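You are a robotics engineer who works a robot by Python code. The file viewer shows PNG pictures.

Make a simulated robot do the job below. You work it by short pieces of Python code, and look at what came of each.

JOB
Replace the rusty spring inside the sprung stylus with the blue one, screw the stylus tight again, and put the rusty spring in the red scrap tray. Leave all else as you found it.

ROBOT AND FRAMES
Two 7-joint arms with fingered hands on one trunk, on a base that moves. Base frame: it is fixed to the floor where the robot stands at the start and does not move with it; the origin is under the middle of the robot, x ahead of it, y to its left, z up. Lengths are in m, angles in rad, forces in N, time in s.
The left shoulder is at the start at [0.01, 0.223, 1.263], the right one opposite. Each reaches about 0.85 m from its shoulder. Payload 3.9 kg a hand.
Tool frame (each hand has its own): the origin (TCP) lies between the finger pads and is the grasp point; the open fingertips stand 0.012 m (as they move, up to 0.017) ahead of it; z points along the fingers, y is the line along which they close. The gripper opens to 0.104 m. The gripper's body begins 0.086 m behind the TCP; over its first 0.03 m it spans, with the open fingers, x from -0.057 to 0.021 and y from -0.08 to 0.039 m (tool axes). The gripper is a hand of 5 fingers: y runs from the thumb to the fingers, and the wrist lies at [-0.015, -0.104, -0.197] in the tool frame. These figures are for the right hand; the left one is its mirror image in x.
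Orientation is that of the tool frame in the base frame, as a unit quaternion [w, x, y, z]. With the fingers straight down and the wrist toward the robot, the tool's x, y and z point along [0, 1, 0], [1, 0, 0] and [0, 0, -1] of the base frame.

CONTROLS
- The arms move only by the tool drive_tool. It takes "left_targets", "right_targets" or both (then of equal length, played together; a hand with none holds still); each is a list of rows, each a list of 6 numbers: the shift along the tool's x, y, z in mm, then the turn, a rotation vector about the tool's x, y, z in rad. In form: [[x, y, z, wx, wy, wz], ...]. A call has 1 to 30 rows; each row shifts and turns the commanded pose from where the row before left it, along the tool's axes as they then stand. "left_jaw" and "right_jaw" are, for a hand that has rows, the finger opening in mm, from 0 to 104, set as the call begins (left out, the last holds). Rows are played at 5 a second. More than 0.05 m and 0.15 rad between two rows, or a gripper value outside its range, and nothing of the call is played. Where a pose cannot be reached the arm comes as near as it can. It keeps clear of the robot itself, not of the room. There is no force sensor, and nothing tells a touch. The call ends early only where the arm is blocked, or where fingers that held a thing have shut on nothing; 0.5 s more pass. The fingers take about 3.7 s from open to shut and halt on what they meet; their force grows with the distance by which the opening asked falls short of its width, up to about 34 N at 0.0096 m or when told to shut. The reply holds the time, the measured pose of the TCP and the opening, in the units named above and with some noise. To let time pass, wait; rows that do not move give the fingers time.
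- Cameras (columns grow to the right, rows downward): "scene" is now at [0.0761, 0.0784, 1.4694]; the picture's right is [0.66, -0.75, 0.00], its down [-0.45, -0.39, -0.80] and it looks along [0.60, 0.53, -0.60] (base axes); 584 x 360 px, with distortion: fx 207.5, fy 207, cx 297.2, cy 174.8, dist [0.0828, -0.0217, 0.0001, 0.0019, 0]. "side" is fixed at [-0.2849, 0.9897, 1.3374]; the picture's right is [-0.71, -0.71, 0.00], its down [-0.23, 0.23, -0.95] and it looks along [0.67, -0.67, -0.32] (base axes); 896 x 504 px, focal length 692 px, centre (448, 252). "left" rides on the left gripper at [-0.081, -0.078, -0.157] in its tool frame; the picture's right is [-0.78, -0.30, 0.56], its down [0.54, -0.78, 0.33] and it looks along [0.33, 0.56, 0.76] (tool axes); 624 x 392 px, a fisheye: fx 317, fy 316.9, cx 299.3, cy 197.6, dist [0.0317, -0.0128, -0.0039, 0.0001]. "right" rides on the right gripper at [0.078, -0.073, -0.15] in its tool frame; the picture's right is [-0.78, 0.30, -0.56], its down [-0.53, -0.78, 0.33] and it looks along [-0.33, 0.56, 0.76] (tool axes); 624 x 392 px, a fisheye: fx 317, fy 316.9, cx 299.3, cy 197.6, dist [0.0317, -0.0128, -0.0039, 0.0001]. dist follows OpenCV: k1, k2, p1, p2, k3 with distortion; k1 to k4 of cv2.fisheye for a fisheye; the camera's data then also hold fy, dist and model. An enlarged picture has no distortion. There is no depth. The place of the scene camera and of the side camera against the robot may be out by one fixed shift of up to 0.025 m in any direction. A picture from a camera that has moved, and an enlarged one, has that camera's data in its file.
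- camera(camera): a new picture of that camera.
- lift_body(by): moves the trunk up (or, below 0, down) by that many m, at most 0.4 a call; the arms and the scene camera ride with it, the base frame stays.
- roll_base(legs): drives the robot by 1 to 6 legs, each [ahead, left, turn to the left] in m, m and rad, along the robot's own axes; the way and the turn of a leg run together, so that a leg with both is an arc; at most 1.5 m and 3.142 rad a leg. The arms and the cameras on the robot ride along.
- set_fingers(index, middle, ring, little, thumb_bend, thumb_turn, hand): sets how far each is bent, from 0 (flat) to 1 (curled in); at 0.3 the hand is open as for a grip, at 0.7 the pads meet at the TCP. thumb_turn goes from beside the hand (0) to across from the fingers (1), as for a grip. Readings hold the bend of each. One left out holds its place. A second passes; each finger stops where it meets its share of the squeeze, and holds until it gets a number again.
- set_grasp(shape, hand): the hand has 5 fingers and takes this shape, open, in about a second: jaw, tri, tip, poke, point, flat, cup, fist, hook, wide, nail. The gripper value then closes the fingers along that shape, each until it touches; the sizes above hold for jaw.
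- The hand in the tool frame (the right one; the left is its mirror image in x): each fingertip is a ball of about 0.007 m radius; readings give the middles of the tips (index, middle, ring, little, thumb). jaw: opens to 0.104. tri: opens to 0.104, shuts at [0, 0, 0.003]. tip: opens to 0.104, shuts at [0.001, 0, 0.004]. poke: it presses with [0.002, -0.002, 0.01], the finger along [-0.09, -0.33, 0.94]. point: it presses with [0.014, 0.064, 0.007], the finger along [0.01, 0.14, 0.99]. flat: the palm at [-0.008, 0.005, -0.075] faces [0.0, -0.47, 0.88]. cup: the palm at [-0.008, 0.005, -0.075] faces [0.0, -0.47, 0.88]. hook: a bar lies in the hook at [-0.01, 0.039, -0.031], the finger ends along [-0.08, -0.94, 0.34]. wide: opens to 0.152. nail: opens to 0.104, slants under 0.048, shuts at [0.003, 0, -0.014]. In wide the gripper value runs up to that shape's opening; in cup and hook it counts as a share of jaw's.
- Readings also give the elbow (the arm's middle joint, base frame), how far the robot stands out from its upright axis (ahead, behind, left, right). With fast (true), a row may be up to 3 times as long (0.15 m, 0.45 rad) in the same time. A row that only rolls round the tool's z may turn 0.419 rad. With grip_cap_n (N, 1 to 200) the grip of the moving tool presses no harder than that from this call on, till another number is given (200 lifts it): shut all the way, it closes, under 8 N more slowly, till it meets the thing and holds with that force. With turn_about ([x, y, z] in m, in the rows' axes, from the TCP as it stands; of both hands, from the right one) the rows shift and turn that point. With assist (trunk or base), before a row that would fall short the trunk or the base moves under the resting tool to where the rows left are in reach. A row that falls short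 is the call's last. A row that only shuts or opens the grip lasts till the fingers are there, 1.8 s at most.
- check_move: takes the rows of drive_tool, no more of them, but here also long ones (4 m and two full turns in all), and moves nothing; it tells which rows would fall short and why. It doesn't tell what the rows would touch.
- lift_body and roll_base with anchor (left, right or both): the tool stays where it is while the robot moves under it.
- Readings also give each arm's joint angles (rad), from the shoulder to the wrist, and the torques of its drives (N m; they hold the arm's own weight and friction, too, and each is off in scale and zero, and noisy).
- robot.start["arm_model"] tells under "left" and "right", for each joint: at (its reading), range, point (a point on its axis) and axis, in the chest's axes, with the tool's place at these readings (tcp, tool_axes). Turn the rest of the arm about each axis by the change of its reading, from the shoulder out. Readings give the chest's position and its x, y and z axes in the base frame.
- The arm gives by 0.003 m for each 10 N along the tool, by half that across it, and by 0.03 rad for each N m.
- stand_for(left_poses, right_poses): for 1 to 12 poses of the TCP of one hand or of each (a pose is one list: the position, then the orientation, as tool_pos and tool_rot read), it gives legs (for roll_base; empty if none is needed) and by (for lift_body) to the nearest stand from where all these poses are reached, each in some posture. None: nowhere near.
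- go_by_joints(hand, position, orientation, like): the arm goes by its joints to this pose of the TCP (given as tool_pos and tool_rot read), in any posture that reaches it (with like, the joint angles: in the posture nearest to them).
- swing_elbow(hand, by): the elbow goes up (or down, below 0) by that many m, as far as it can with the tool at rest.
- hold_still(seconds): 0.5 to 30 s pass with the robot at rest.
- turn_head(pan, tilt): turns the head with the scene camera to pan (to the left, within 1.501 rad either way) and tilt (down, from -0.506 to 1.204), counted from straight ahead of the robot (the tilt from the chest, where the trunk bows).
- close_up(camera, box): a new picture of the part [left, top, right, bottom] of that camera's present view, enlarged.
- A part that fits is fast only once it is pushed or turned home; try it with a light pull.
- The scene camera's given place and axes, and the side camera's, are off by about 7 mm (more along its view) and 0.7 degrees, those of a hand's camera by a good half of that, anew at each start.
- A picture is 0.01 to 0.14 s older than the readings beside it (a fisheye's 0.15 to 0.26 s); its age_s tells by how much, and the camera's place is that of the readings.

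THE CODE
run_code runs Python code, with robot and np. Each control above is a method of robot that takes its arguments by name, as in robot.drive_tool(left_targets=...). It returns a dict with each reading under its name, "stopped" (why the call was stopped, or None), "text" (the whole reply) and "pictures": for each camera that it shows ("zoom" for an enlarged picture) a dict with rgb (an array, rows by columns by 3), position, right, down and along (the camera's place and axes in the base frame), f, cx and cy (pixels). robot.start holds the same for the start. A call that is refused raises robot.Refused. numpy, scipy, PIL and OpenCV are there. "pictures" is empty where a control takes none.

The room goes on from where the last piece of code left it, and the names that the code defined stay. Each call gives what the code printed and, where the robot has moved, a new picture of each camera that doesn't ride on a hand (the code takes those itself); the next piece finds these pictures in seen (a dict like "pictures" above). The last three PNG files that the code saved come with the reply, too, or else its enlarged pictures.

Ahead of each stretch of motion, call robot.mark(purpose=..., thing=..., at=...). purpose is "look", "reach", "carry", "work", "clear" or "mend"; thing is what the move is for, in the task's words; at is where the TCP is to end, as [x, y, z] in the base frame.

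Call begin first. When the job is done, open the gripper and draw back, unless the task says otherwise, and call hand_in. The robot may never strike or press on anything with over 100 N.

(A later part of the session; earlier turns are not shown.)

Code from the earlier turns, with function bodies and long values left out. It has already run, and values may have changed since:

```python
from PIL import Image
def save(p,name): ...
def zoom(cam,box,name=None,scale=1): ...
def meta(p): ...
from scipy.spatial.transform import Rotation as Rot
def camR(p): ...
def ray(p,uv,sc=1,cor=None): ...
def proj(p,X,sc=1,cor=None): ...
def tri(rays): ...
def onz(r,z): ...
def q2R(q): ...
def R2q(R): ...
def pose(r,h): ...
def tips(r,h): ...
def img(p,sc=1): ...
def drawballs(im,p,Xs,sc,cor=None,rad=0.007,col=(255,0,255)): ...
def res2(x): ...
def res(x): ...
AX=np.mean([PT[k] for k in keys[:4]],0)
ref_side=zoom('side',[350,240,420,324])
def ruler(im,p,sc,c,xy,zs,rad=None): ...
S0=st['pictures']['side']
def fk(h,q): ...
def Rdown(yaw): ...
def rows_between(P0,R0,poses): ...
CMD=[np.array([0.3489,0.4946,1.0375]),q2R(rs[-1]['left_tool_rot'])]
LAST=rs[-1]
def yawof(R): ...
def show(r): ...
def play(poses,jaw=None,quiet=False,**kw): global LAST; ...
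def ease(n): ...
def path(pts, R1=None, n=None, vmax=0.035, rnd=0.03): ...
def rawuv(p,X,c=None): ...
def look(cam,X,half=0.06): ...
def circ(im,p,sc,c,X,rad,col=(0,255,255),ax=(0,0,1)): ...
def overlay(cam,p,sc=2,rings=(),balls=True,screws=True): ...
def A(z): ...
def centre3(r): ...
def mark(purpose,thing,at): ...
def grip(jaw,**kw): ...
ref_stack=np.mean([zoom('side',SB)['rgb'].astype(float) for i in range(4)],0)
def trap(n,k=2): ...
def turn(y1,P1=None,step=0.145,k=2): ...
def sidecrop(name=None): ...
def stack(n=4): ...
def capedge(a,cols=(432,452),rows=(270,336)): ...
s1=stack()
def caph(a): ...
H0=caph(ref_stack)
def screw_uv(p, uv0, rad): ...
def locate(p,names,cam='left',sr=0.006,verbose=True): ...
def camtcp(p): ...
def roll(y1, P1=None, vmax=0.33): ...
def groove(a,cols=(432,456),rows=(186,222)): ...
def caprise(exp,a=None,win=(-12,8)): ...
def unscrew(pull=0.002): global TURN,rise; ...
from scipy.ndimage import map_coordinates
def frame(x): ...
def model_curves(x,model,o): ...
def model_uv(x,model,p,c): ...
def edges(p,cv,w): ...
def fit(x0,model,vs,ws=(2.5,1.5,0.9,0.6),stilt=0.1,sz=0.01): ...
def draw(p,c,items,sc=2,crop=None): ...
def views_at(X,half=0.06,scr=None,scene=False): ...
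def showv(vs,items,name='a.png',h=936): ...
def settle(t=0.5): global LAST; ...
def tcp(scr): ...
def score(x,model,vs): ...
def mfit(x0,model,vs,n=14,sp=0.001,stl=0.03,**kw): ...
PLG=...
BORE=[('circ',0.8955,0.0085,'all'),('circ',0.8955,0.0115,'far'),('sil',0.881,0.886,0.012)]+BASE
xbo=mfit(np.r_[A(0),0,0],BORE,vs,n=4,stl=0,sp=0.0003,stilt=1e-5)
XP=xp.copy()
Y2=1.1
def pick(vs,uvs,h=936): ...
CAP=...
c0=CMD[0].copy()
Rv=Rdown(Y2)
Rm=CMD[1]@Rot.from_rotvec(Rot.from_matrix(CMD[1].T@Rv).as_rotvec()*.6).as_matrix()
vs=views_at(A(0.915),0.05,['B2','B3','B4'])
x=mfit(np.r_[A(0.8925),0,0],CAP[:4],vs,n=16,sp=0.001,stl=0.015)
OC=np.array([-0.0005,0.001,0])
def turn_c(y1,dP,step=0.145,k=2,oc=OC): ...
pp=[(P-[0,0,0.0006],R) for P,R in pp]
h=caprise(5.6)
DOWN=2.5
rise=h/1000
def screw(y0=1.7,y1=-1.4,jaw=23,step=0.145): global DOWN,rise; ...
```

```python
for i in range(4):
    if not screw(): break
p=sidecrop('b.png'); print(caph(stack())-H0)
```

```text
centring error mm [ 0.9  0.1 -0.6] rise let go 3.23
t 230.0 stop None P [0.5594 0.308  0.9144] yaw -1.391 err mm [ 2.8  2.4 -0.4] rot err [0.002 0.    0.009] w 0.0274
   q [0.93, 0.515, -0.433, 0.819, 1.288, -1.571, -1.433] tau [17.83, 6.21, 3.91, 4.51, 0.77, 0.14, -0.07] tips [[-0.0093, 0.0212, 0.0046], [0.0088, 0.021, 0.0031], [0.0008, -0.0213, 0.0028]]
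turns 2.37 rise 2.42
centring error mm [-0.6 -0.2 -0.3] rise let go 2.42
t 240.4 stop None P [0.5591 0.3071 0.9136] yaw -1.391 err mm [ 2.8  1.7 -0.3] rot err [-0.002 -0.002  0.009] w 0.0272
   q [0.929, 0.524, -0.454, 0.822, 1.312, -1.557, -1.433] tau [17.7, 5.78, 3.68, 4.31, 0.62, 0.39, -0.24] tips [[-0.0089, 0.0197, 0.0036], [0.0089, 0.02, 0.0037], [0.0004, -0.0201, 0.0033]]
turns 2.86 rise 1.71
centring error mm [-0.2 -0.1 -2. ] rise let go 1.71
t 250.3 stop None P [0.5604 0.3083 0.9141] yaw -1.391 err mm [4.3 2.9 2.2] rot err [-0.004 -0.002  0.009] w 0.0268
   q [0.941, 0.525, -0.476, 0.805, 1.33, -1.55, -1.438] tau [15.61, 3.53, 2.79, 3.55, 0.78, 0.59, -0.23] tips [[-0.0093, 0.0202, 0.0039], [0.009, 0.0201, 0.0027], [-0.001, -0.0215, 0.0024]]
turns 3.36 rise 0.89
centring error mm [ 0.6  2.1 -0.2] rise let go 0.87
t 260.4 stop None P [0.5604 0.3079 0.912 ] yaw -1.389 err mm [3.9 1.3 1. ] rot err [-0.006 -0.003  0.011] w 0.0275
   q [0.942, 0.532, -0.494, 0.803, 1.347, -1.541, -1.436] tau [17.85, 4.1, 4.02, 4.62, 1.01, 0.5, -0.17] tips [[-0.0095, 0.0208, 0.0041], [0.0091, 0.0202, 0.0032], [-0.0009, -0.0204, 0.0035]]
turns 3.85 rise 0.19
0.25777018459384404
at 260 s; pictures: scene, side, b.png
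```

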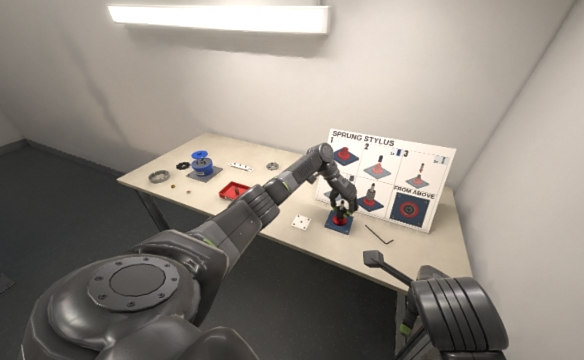

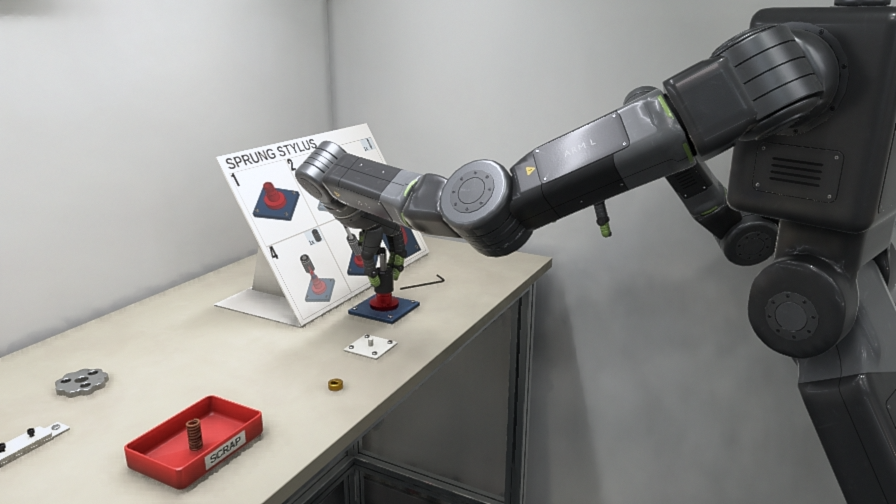

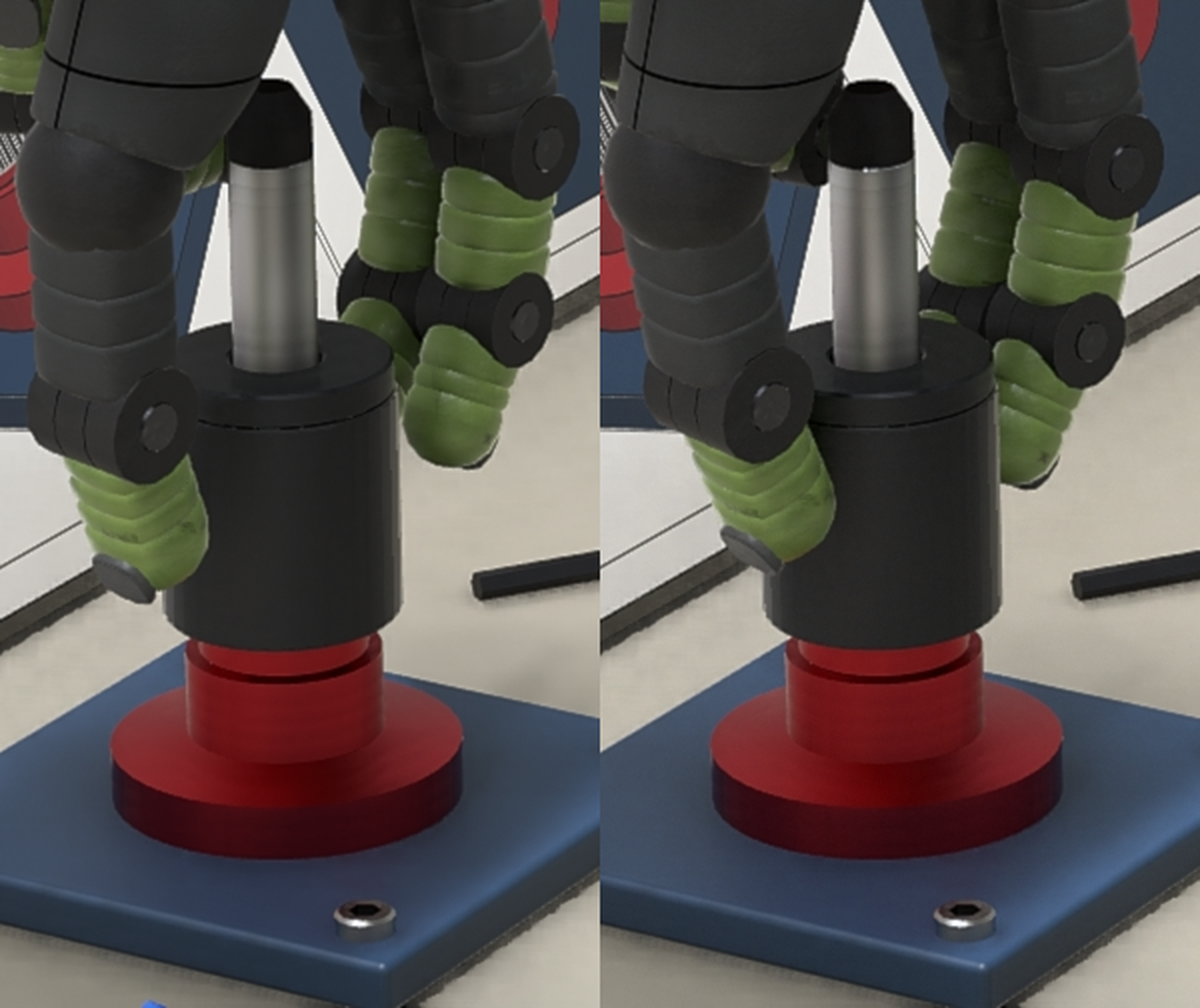

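```python
screw(0.7,-0.05,jaw=20)
def knurl():
    p=look('left',A(0.89),0.03); c,_=locate(look('left',A(0.86),0.085),['B1','B2','B4'],verbose=False)
    o=ray(p,(0,0),1,c)[0]; a0=np.arctan2(*(o[:2]-AX[:2])[::-1]); th=a0+np.linspace(-0.6,0.6,480); rr=np.linspace(0.015,0.019,60)
    X=np.stack([AX[0]+np.outer(rr,np.cos(th)),AX[1]+np.outer(rr,np.sin(th)),np.full((60,480),0.8857)],-1); uv=proj(p,X,1,c)
    I=np.stack([map_coordinates(p['rgb'][...,k].astype(float),[uv[...,1],uv[...,0]],order=1) for k in range(3)],-1)
    return I,th
K=[knurl()]
def nudge(a):
    global DOWN
    mark('work','cap of the sprung stylus (tighten)',A(0.9105))
    r=play(turn_c(yawof(CMD[1])-a,[0,0,-a*0.00024],step=0.1,k=0)); DOWN+=a; s_=stack()
    print('turns %.3f'%(DOWN/2/np.pi),'rise %.3f %.3f'%(caprise(0,s_),caph(s_)-H0)); K.append(knurl()); return r
t0=LAST['left_joint torques'][6]
for i in range(2):
    r=nudge(0.2)
    if abs(r['left_joint torques'][6]-t0)>0.35: break
Image.fromarray(np.vstack([k[0] for k in K]).astype(np.uint8)).resize((1440,180*len(K))).save('a.png')
```

```text
centring error mm [-0.2 -0.5  0.3] rise let go 0.14
t 266.9 stop None P [0.5577 0.3068 0.9109] yaw -0.031 err mm [ 2.6  1.1 -0.1] rot err [ 0.003 -0.     0.019] w 0.0246
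   q [0.553, 0.602, -0.393, 1.545, 0.555, -1.234, 0.291] tau [12.73, 6.5, 4.31, 3.46, -0.3, 0.56, -0.27] tips [[-0.0088, 0.0202, 0.0042], [0.009, 0.019, 0.0028], [-0.0037, -0.0202, 0.0024]]
turns 3.97 rise -0.04
t 267.8 stop None P [0.5579 0.3066 0.9108] yaw -0.231 err mm [ 2.7  0.7 -0.2] rot err [0.    0.    0.019] w 0.0267
   q [0.574, 0.639, -0.401, 1.496, 0.735, -1.18, 0.054] tau [12.53, 7.7, 5.17, 3.82, -0.37, 0.68, -0.31] tips [[-0.009, 0.0201, 0.0027], [0.009, 0.019, 0.0028], [-0.0035, -0.0218, 0.003]]
turns 4.003 rise -0.058 0.012
t 268.8 stop None P [0.5586 0.3079 0.9116] yaw -0.425 err mm [3.2 1.8 0.7] rot err [-0.001  0.002  0.025] w 0.0248
   q [0.613, 0.658, -0.415, 1.421, 0.911, -1.162, -0.208] tau [12.92, 5.65, 4.29, 5.27, 0.76, 0.83, -0.25] tips [[-0.0089, 0.0204, 0.0038], [0.0083, 0.0178, 0.0029], [0.0009, -0.0201, 0.0021]]
turns 4.035 rise 0.642 0.112
at 269 s; pictures: scene, side, a.png
```

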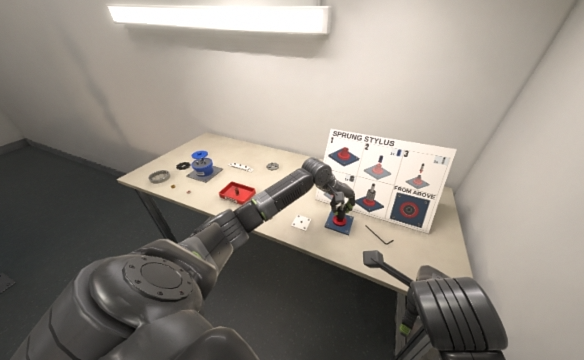

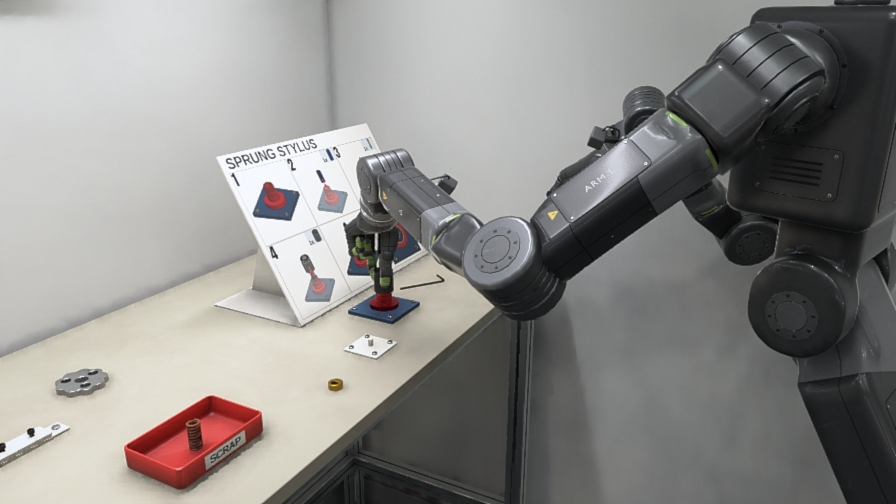

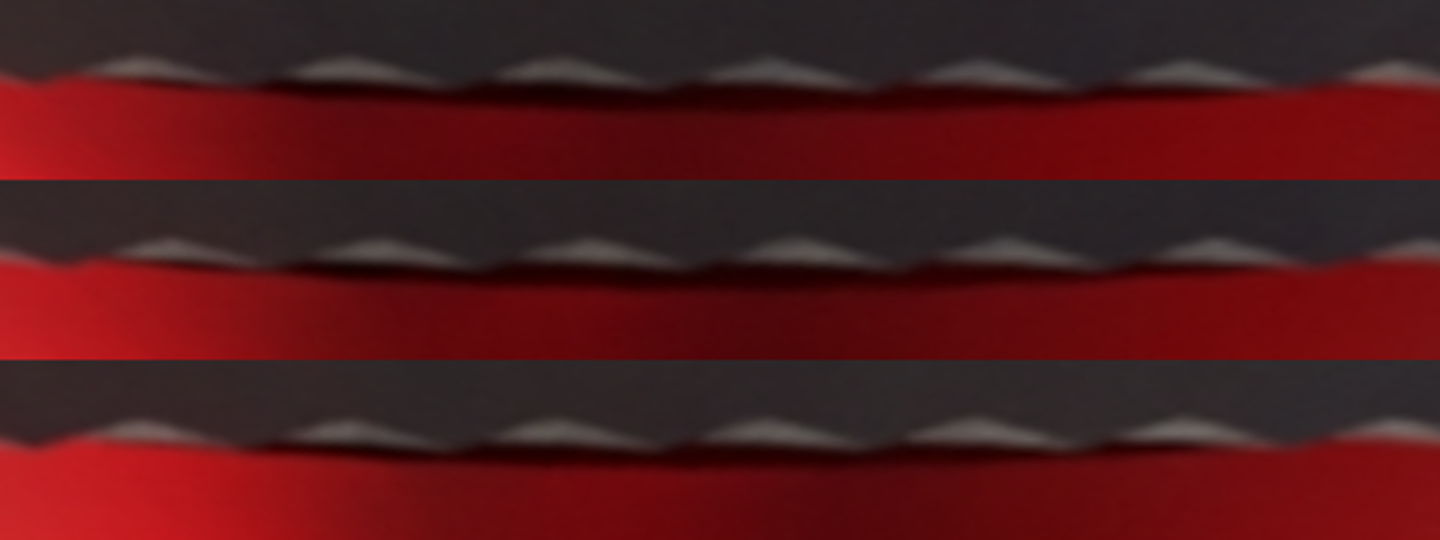

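```python
def phase(k):
    I,th=k; g=I[14:34,:,1].mean(0); g=g-np.polyval(np.polyfit(th-th.mean(),g,2),th-th.mean()); z=(g*np.hanning(len(g))*np.exp(1j*36*th)).sum()
    return np.angle(z)/36,th.mean()
for k in K: print('tooth phase %.4f  camera azimuth %.3f'%phase(k))
settle(); K.append(knurl()); print(phase(K[-1]))
p=sidecrop('b.png'); img(look('left',A(0.90),0.04),1.5).save('a.png')
```

```text
tooth phase -0.0636  camera azimuth -2.389
tooth phase -0.0652  camera azimuth -2.588
tooth phase 0.0423  camera azimuth -2.803
t 269.3 stop None P [0.5602 0.3072 0.9115] yaw -0.429 err mm [4.8 1.1 0.6] rot err [-0.     0.004  0.021] w 0.0242
   q [0.611, 0.658, -0.415, 1.421, 0.915, -1.162, -0.209] tau [13.98, 5.47, 4.69, 4.91, 0.6, 0.88, -0.18] tips [[-0.0091, 0.0204, 0.0032], [0.0085, 0.0199, 0.0034], [0.0025, -0.0209, 0.0011]]
(np.float64(0.04661714390115124), np.float64(-2.7981158446790855))
at 269 s; pictures: scene, side, b.png, a.png
```

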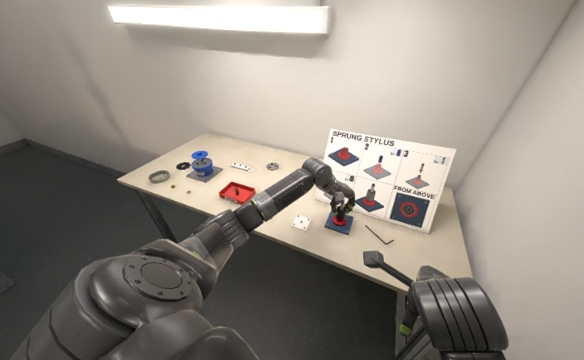

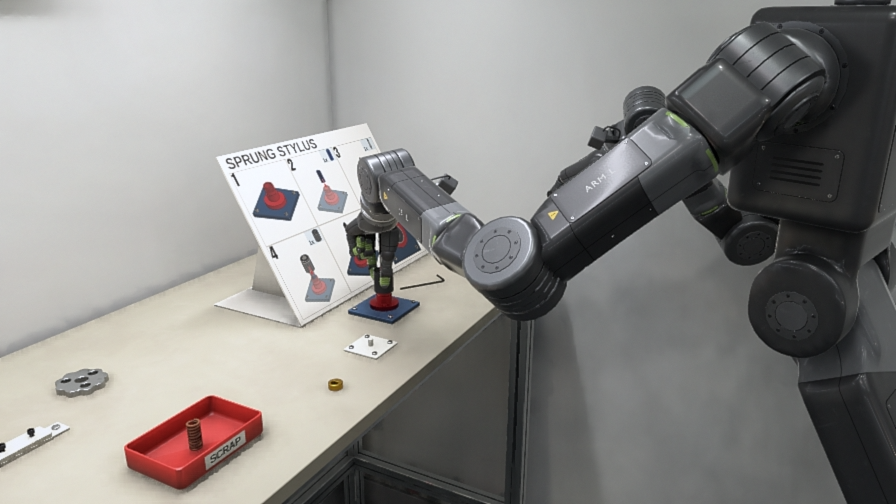

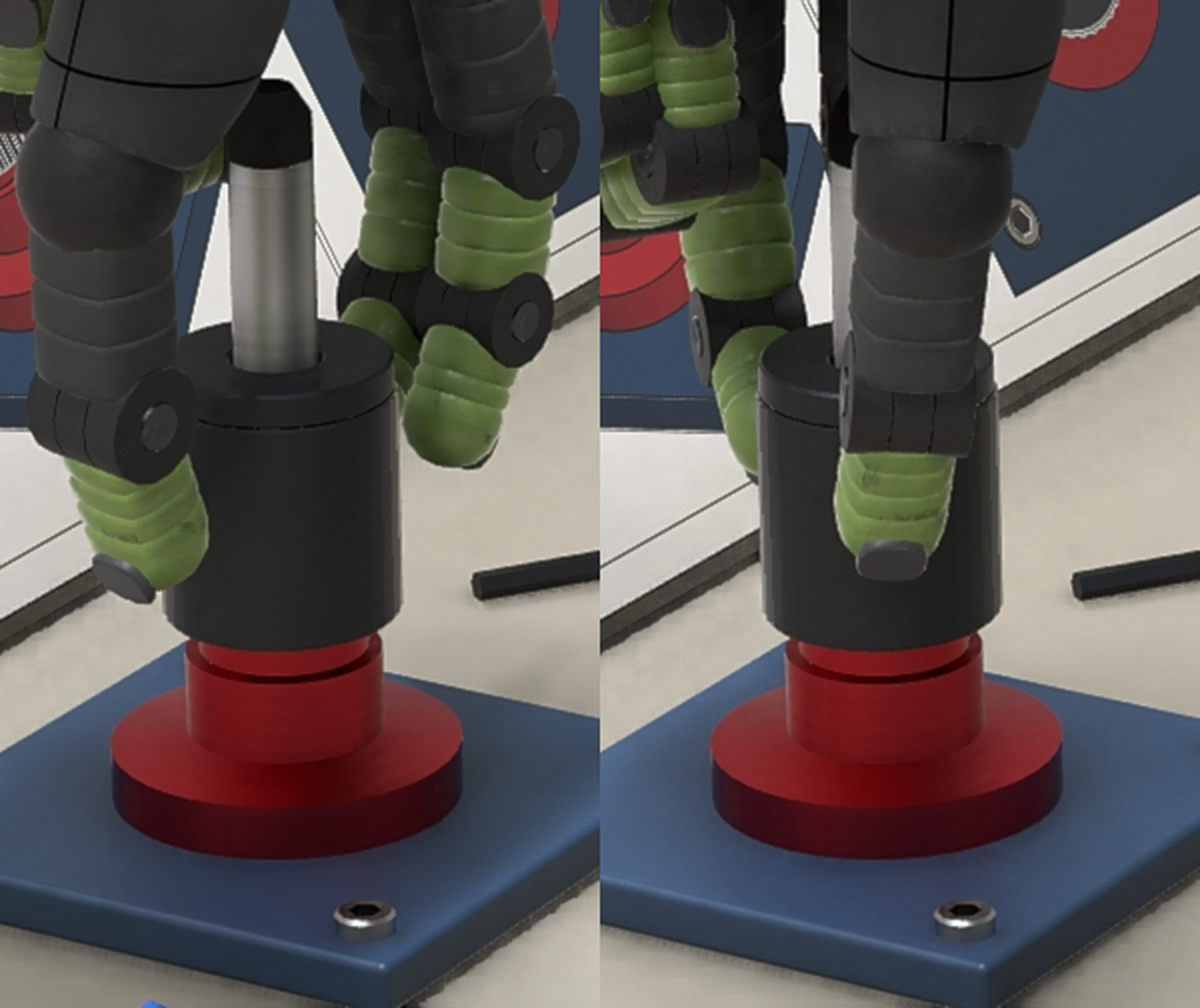

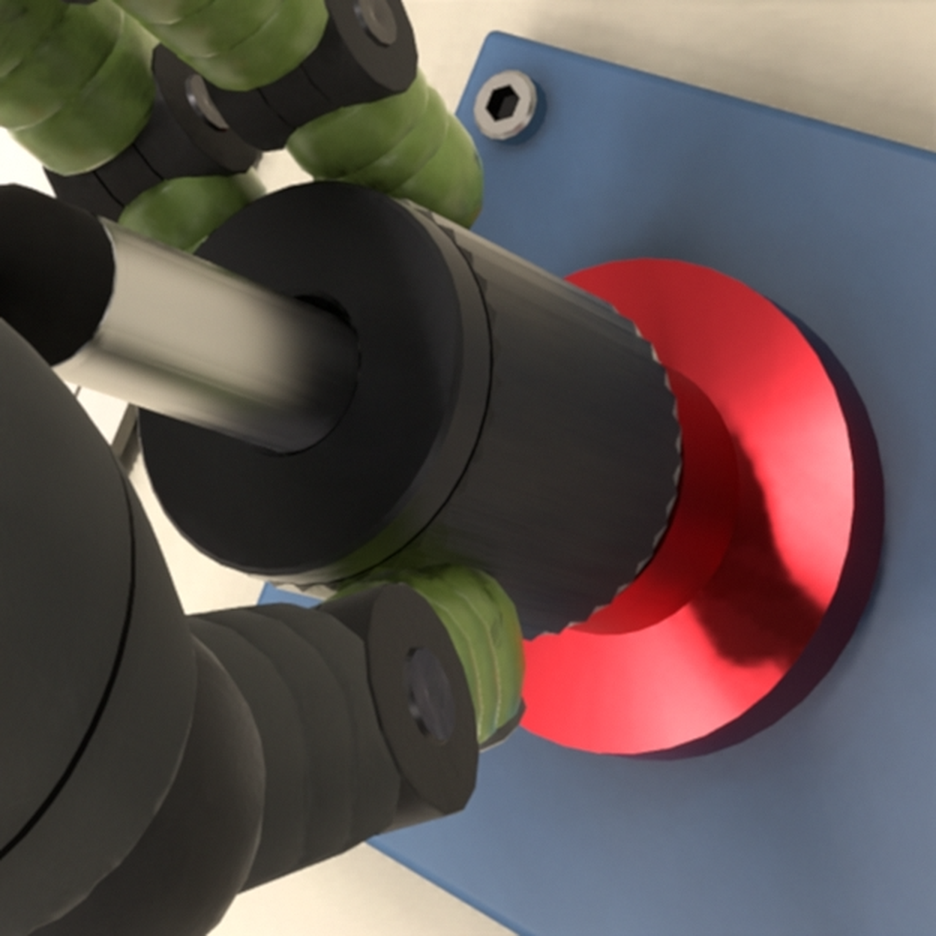

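```python
def dphase(a,b): return (phase(b)[0]-phase(a)[0]+0.14)%(2*np.pi/36)-0.14
still=0
for i in range(5):
    r=nudge(0.1); dp=dphase(K[-2],K[-1]); print('cap turned %.3f'%dp, phase(K[-1]))
    still=still+1 if abs(dp)<0.012 else 0
    if still>=2 or r['stopped']: break
p=sidecrop('b.png')
```

```text
t 270.0 stop None P [0.5606 0.3071 0.9116] yaw -0.528 err mm [5.1 1.  0.7] rot err [ 0.002 -0.003  0.022] w 0.0252
   q [0.634, 0.661, -0.422, 1.381, 0.993, -1.166, -0.346] tau [13.87, 5.67, 4.18, 4.72, 0.77, 1.08, -0.22] tips [[-0.0091, 0.0204, 0.0032], [0.0096, 0.0175, 0.0028], [0.0012, -0.0208, 0.0031]]
turns 4.050 rise -0.160 0.059
cap turned -0.005 (np.float64(0.04137469326555763), np.float64(-2.8926885420803052))
t 270.8 stop None P [0.56   0.3077 0.9114] yaw -0.627 err mm [4.4 1.5 0.5] rot err [ 0.005 -0.006  0.023] w 0.0247
   q [0.656, 0.661, -0.429, 1.335, 1.066, -1.182, -0.476] tau [13.34, 3.9, 3.52, 4.82, 1.19, 0.61, -0.14] tips [[-0.0091, 0.0204, 0.0032], [0.0092, 0.018, 0.0031], [-0.0025, -0.0207, 0.0035]]
turns 4.066 rise 2.821 0.082
cap turned -0.036 (np.float64(0.005126783160624022), np.float64(-2.93453021761291))
t 271.5 stop None P [0.5601 0.3075 0.9116] yaw -0.728 err mm [4.4 1.3 0.7] rot err [ 0.002 -0.004  0.022] w 0.0254
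   q [0.688, 0.654, -0.435, 1.278, 1.14, -1.213, -0.613] tau [14.41, 4.62, 4.41, 5.4, 1.09, 0.8, -0.26] tips [[-0.0091, 0.0204, 0.0032], [0.0102, 0.0175, 0.0038], [-0.0026, -0.0218, 0.0033]]
turns 4.082 rise 0.895 0.071
cap turned -0.012 (np.float64(-0.007140031765788858), np.float64(-3.0198283324259765))
t 272.2 stop None P [0.5619 0.3087 0.9127] yaw -0.828 err mm [6.1 2.5 1.9] rot err [ 0.005 -0.007  0.022] w 0.0245
   q [0.717, 0.646, -0.442, 1.225, 1.197, -1.244, -0.745] tau [14.17, 3.24, 3.63, 5.31, 1.8, -0.04, -0.12] tips [[-0.0089, 0.0206, 0.004], [0.0101, 0.0157, 0.0027], [0.0041, -0.0204, 0.002]]
turns 4.098 rise -0.021 0.028
cap turned -0.109 (np.float64(0.05871644712027287), np.float64(3.067884745556467))
t 273.1 stop None P [0.5636 0.3079 0.9116] yaw -0.932 err mm [7.7 1.6 0.8] rot err [ 0.004 -0.005  0.018] w 0.0238
   q [0.759, 0.632, -0.452, 1.152, 1.25, -1.293, -0.885] tau [12.26, 2.95, 2.79, 5.96, 2.54, -1.46, 0.26] tips [[-0.0091, 0.021, 0.0041], [0.0082, 0.0154, 0.0034], [0.0066, -0.0186, 0.0009]]
turns 4.114 rise -0.046 -0.003
cap turned -0.047 (np.float64(0.011693004667144914), np.float64(3.012841220392535))
at 273 s; pictures: scene, side, b.png
```

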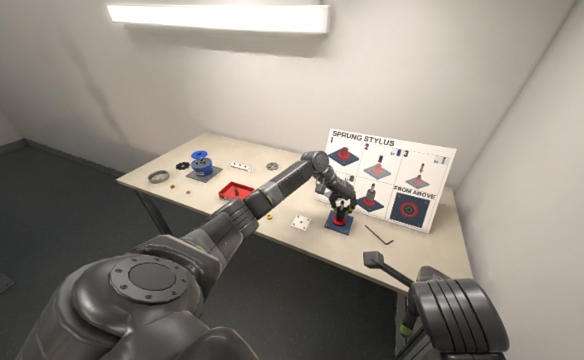

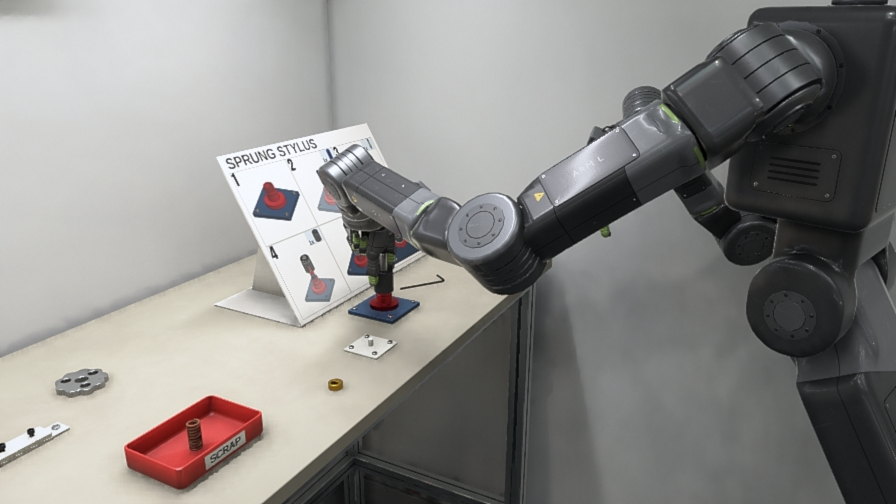

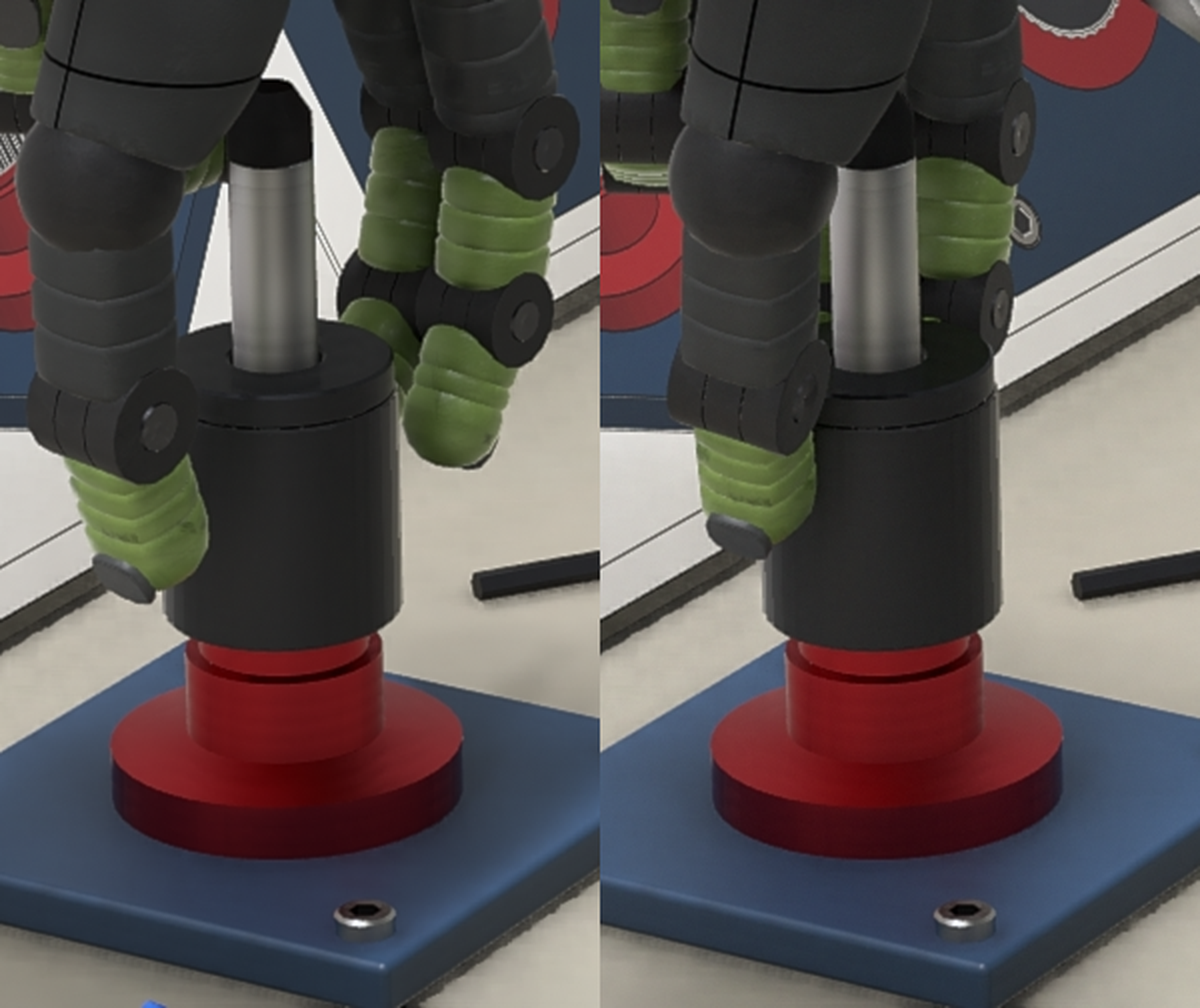

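```python
mark('clear','cap of the sprung stylus',A(0.9105))
r=grip(48); settle()
s_=stack(8); print('rise groove %.3f edge %.3f'%(caprise(0,s_,(-5,6)),caph(s_)-H0))
def edgerow(a,cols,rows,ch=None):
    out=[]
    for c in range(*cols):
        pr=a[rows[0]:rows[1],c]; g=pr[:,0]-pr[:,1] if ch=='red' else pr.mean(1); d=np.abs(np.diff(g)); i=d[2:-2].argmax()+2; w=d[i-2:i+3]
        out.append(rows[0]+i+(w*np.arange(-2,3)).sum()/w.sum())
    return np.array(out)
def cmp(s_):
    for n,cols,rows,ch in [('bottom',(410,476),(312,332),'red'),('far rim',(462,484),(152,176),None),('flange (fixed)',(420,460),(420,438),'red')]:
        d=(edgerow(ref_stack,cols,rows,ch)-edgerow(s_,cols,rows,ch))*0.3043; d=d[np.abs(d)<0.5]; print(n,'%.3f +- %.3f'%(d.mean(),d.std()/np.sqrt(len(d))),len(d))
cmp(s_); print('quarter turn open, for scale:'); cmp(s1)
def knurl(scr):
    p=look('left',A(0.89),0.03); c,t=locate(look('left',A(0.86),0.085),scr)
    return knurl_of(p,c),t
def knurl_of(p,c):
    o=ray(p,(0,0),1,c)[0]; a0=np.arctan2(*(o[:2]-AX[:2])[::-1]); th=a0+np.linspace(-0.6,0.6,480); rr=np.linspace(0.015,0.019,60)
    X=np.stack([AX[0]+np.outer(rr,np.cos(th)),AX[1]+np.outer(rr,np.sin(th)),np.full((60,480),0.8857)],-1); uv=proj(p,X,1,c)
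    return np.stack([map_coordinates(p['rgb'][...,k].astype(float),[uv[...,1],uv[...,0]],order=1) for k in range(3)],-1),th
kA,T=knurl(['B1','B2','B3']); print(phase(kA))
overlay('left',look('left',A(0.88),0.085),1.5).save('a.png'); p=sidecrop('b.png')
```

```text
t 274.6 stop None P [0.5603 0.3074 0.9131] yaw -0.941 err mm [4.4 1.1 2.3] rot err [ 0.003 -0.001  0.009] w 0.0474
   q [0.756, 0.63, -0.452, 1.152, 1.255, -1.299, -0.888] tau [14.61, 6.94, 4.49, 3.92, 0.48, 0.54, -0.04] tips [[-0.0094, 0.0309, 0.0036], [0.0088, 0.0311, 0.0037], [0.0003, -0.0321, 0.0032]]
t 275.1 stop None P [0.5604 0.3075 0.9132] yaw -0.941 err mm [4.5 1.2 2.4] rot err [ 0.003 -0.001  0.009] w 0.0471
   q [0.756, 0.63, -0.452, 1.152, 1.255, -1.299, -0.888] tau [14.4, 7.1, 4.85, 3.71, 0.53, 0.56, -0.02] tips [[-0.0094, 0.0309, 0.0036], [0.0088, 0.0311, 0.0037], [0.0003, -0.0321, 0.0032]]
rise groove -0.014 edge 0.001
bottom 0.001 +- 0.001 66
far rim 0.010 +- 0.015 21
flange (fixed) -0.002 +- 0.004 40
quarter turn open, for scale:
bottom 0.328 +- 0.003 66
far rim 0.317 +- 0.016 20
flange (fixed) 0.021 +- 0.004 40
locate ['B1', 'B2', 'B3'] cost 60.1 [ 0.0015  0.0078  0.0037  0.0311  0.0133 -0.0109] TCP [0.5615 0.3077 0.9054]
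(np.float64(-0.06509322019203406), np.float64(2.9138998525397244))
at 275 s; pictures: scene, side, a.png, b.png
```

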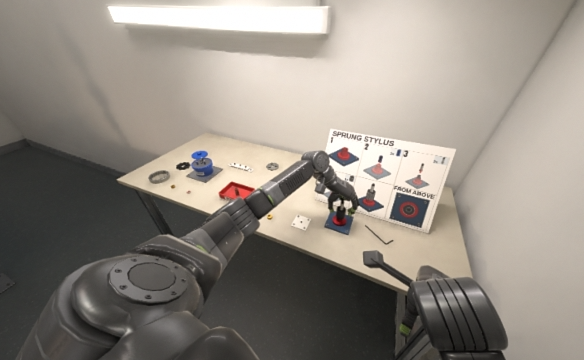

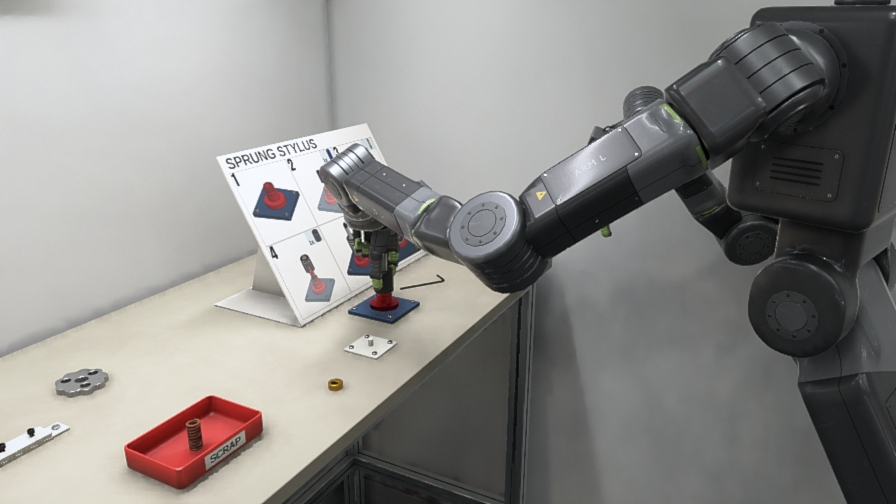

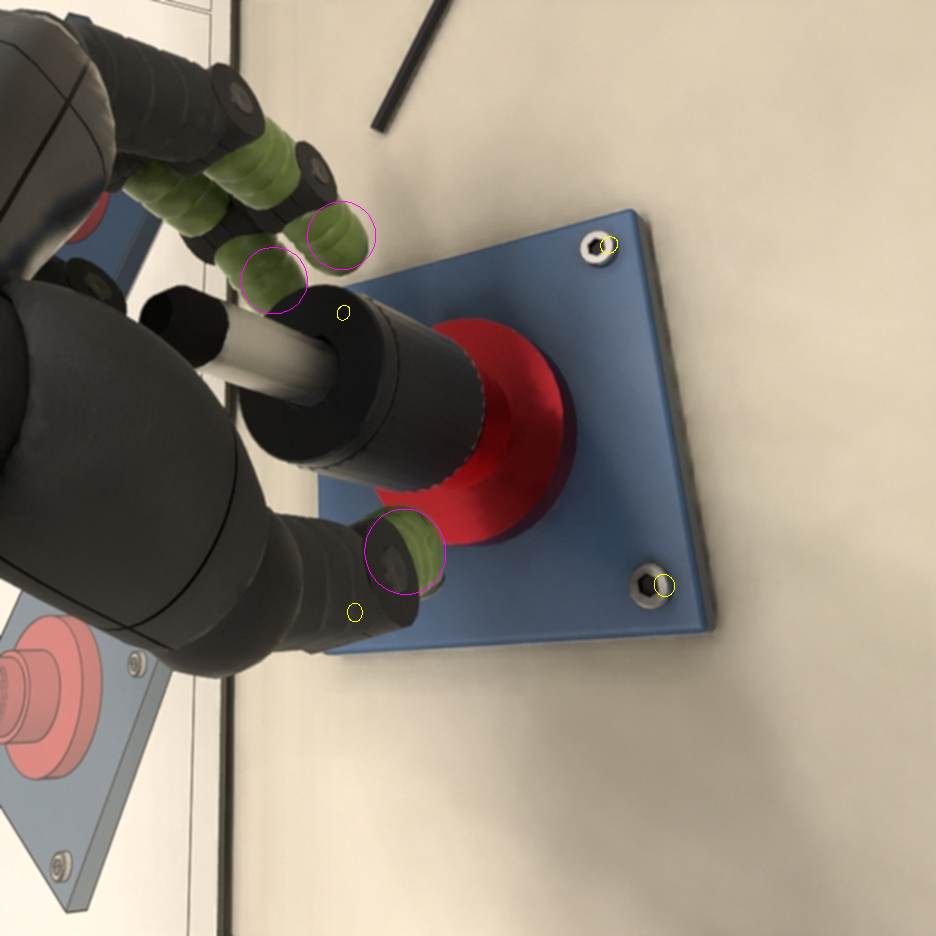

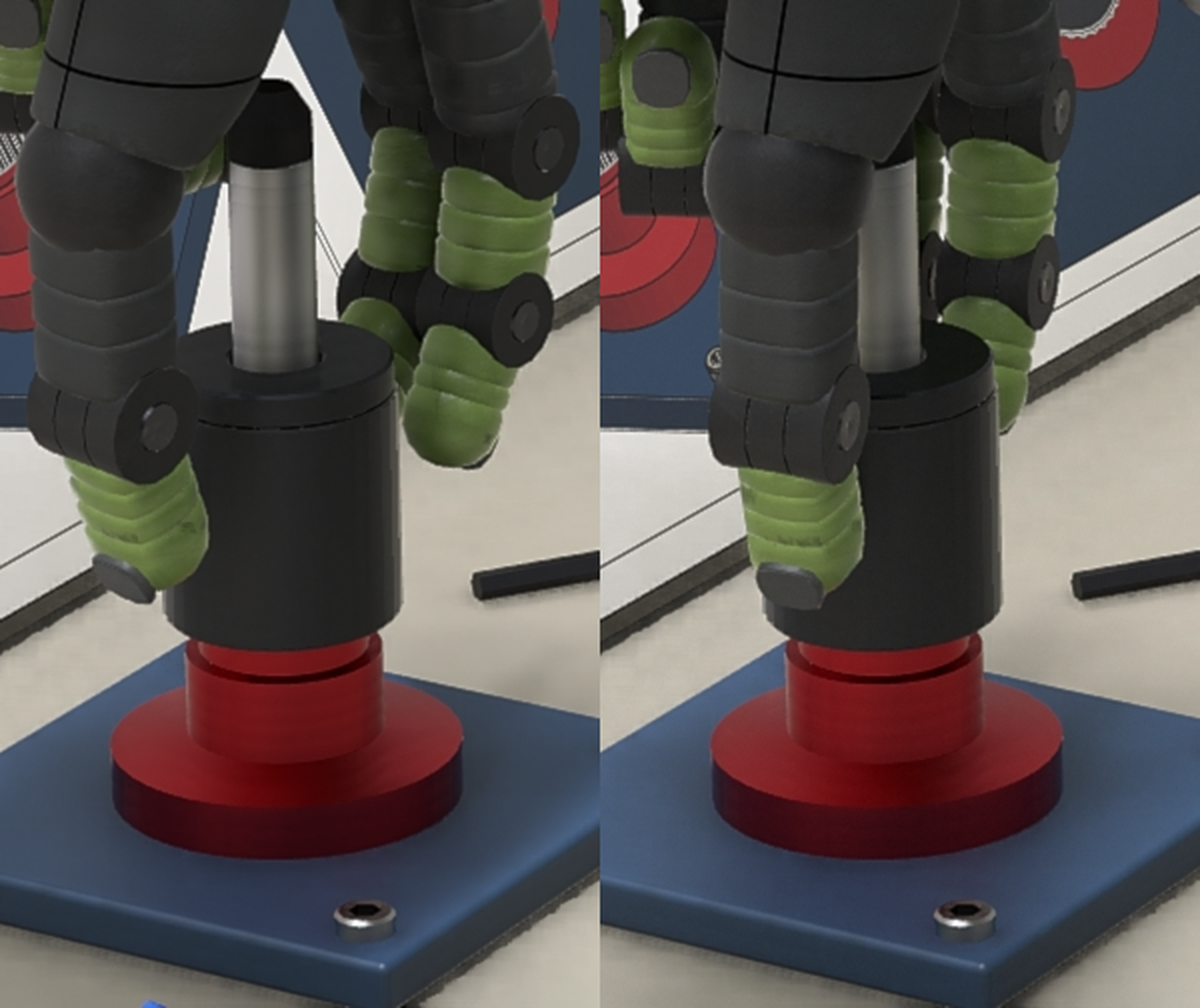

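```python
tg=np.array([0.40,0.45,1.06])
pp=path([CMD[0]+[-0.001,0,0.105],tg],Rdown(-0.3),rnd=0.03,n=15)
print(robot.check_move(left_targets=rows_between(*CMD,pp))['text'])
mark('clear','sprung stylus',tg)
r=play(pp,jaw=104); settle()
s_=stack(6); cmp(s_)
a=np.hstack([ref_side['rgb'][:,300:600],s_.astype(np.uint8)[:,300:600]]); Image.fromarray(a).resize((1200,1008),Image.LANCZOS).save('a.png')
n=robot.camera(camera='side')['pictures']['side']
Image.fromarray(np.vstack([S0['rgb'][110:,:600],n['rgb'][110:,:600]])).resize((900,1182),Image.LANCZOS).save('b.png')
```

```text
every row is in reach
left fingertips at the last pose, as now bent (base frame): [[0.43, 0.431, 1.058], [0.435, 0.448, 1.058], [0.403, 0.474, 1.118], [0.404, 0.485, 1.124], [0.372, 0.458, 1.059]]
t 279.1 stop None P [0.4027 0.4484 1.0608] yaw -0.287 err mm [ 2.7 -1.6  0.8] rot err [-0.001  0.002  0.013] w 0.0967
   q [-0.012, 1.194, 0.323, 1.902, 1.335, -1.326, -0.072] tau [6.93, 15.34, 6.1, 1.24, 0.11, 0.86, -0.11] tips [[-0.0091, 0.0574, 0.0025], [0.0093, 0.0588, 0.0042], [0.0, -0.0596, 0.0002]]
t 279.7 stop None P [0.4028 0.4484 1.0609] yaw -0.287 err mm [ 2.8 -1.6  0.9] rot err [-0.001  0.002  0.013] w 0.0967
   q [-0.01, 1.194, 0.323, 1.904, 1.335, -1.326, -0.072] tau [6.64, 14.42, 6.92, 1.43, -0.01, 0.83, -0.08] tips [[-0.0091, 0.0574, 0.0025], [0.0093, 0.0588, 0.0042], [0.0, -0.0596, 0.0002]]
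bottom -0.001 +- 0.001 66
far rim -0.007 +- 0.024 21
flange (fixed) 0.038 +- 0.004 40
at 281 s; pictures: scene, side, a.png, b.png
```

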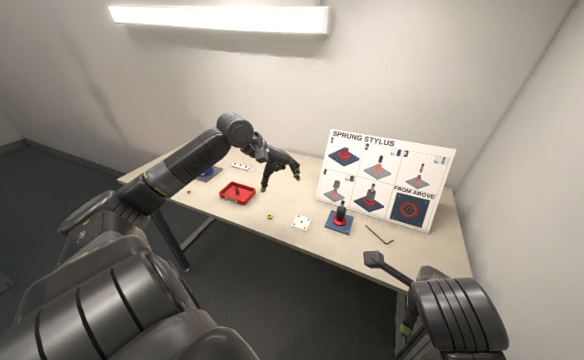

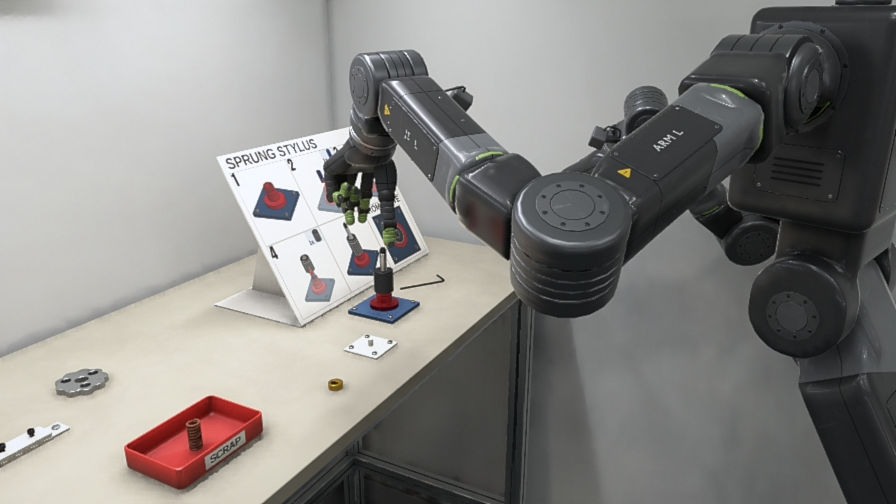

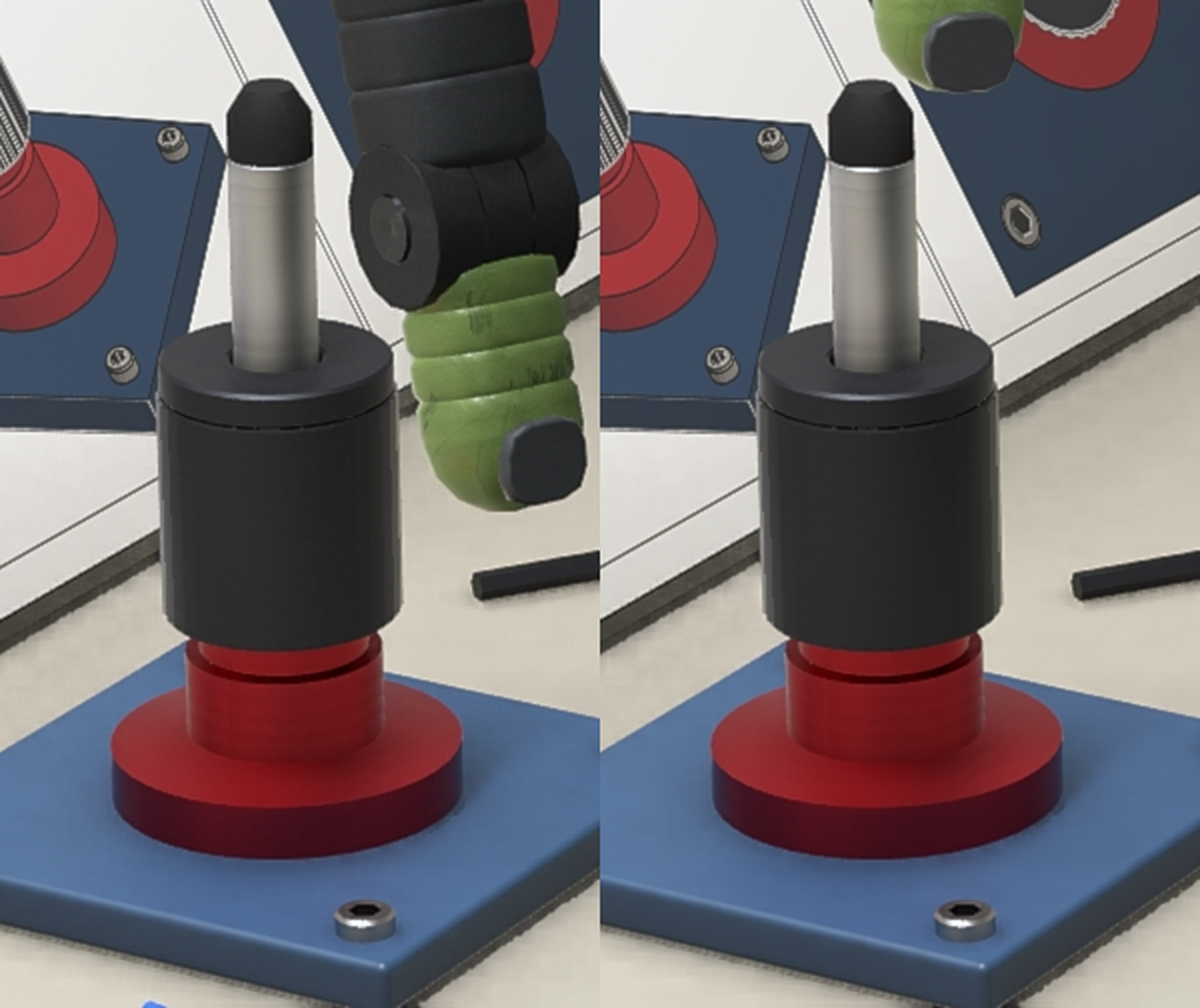

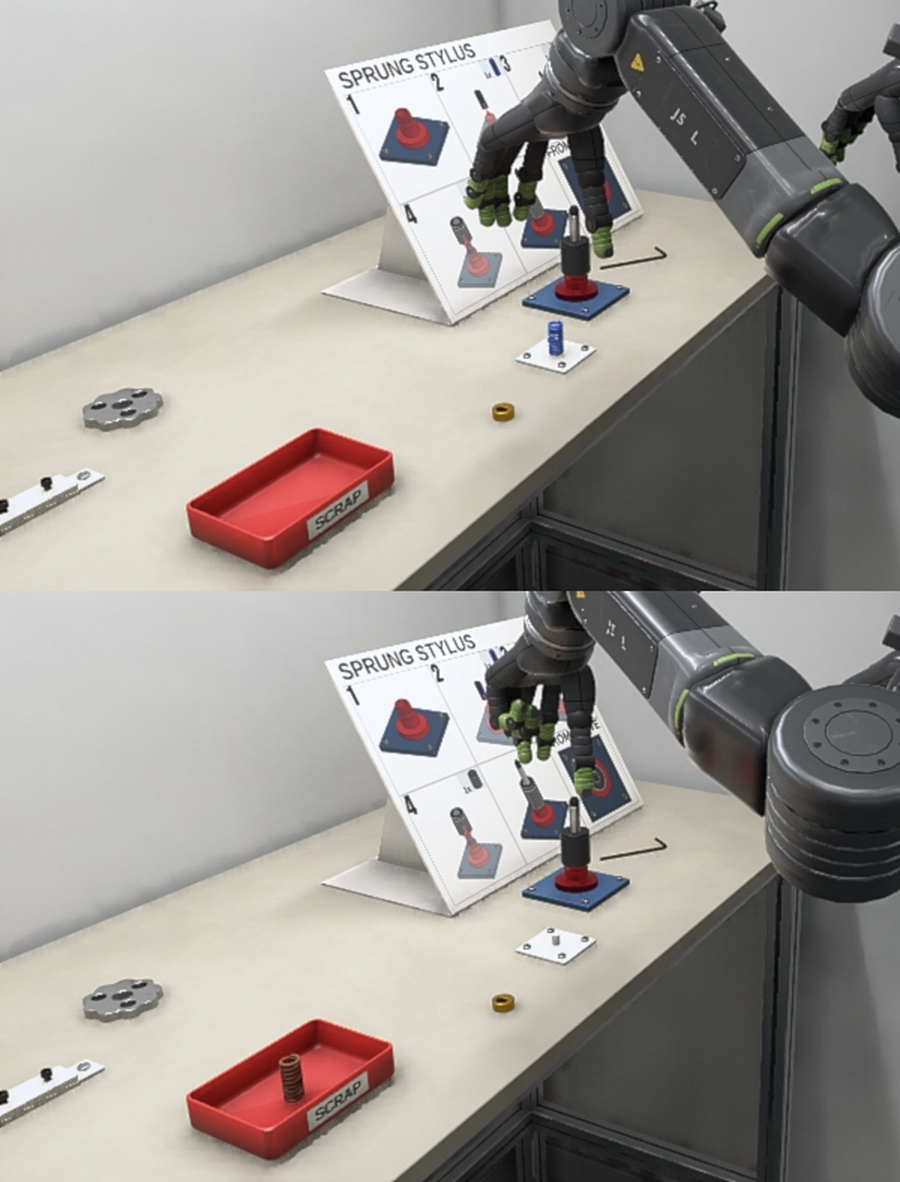

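Request:
hand_in()

```text
Handed in.
```

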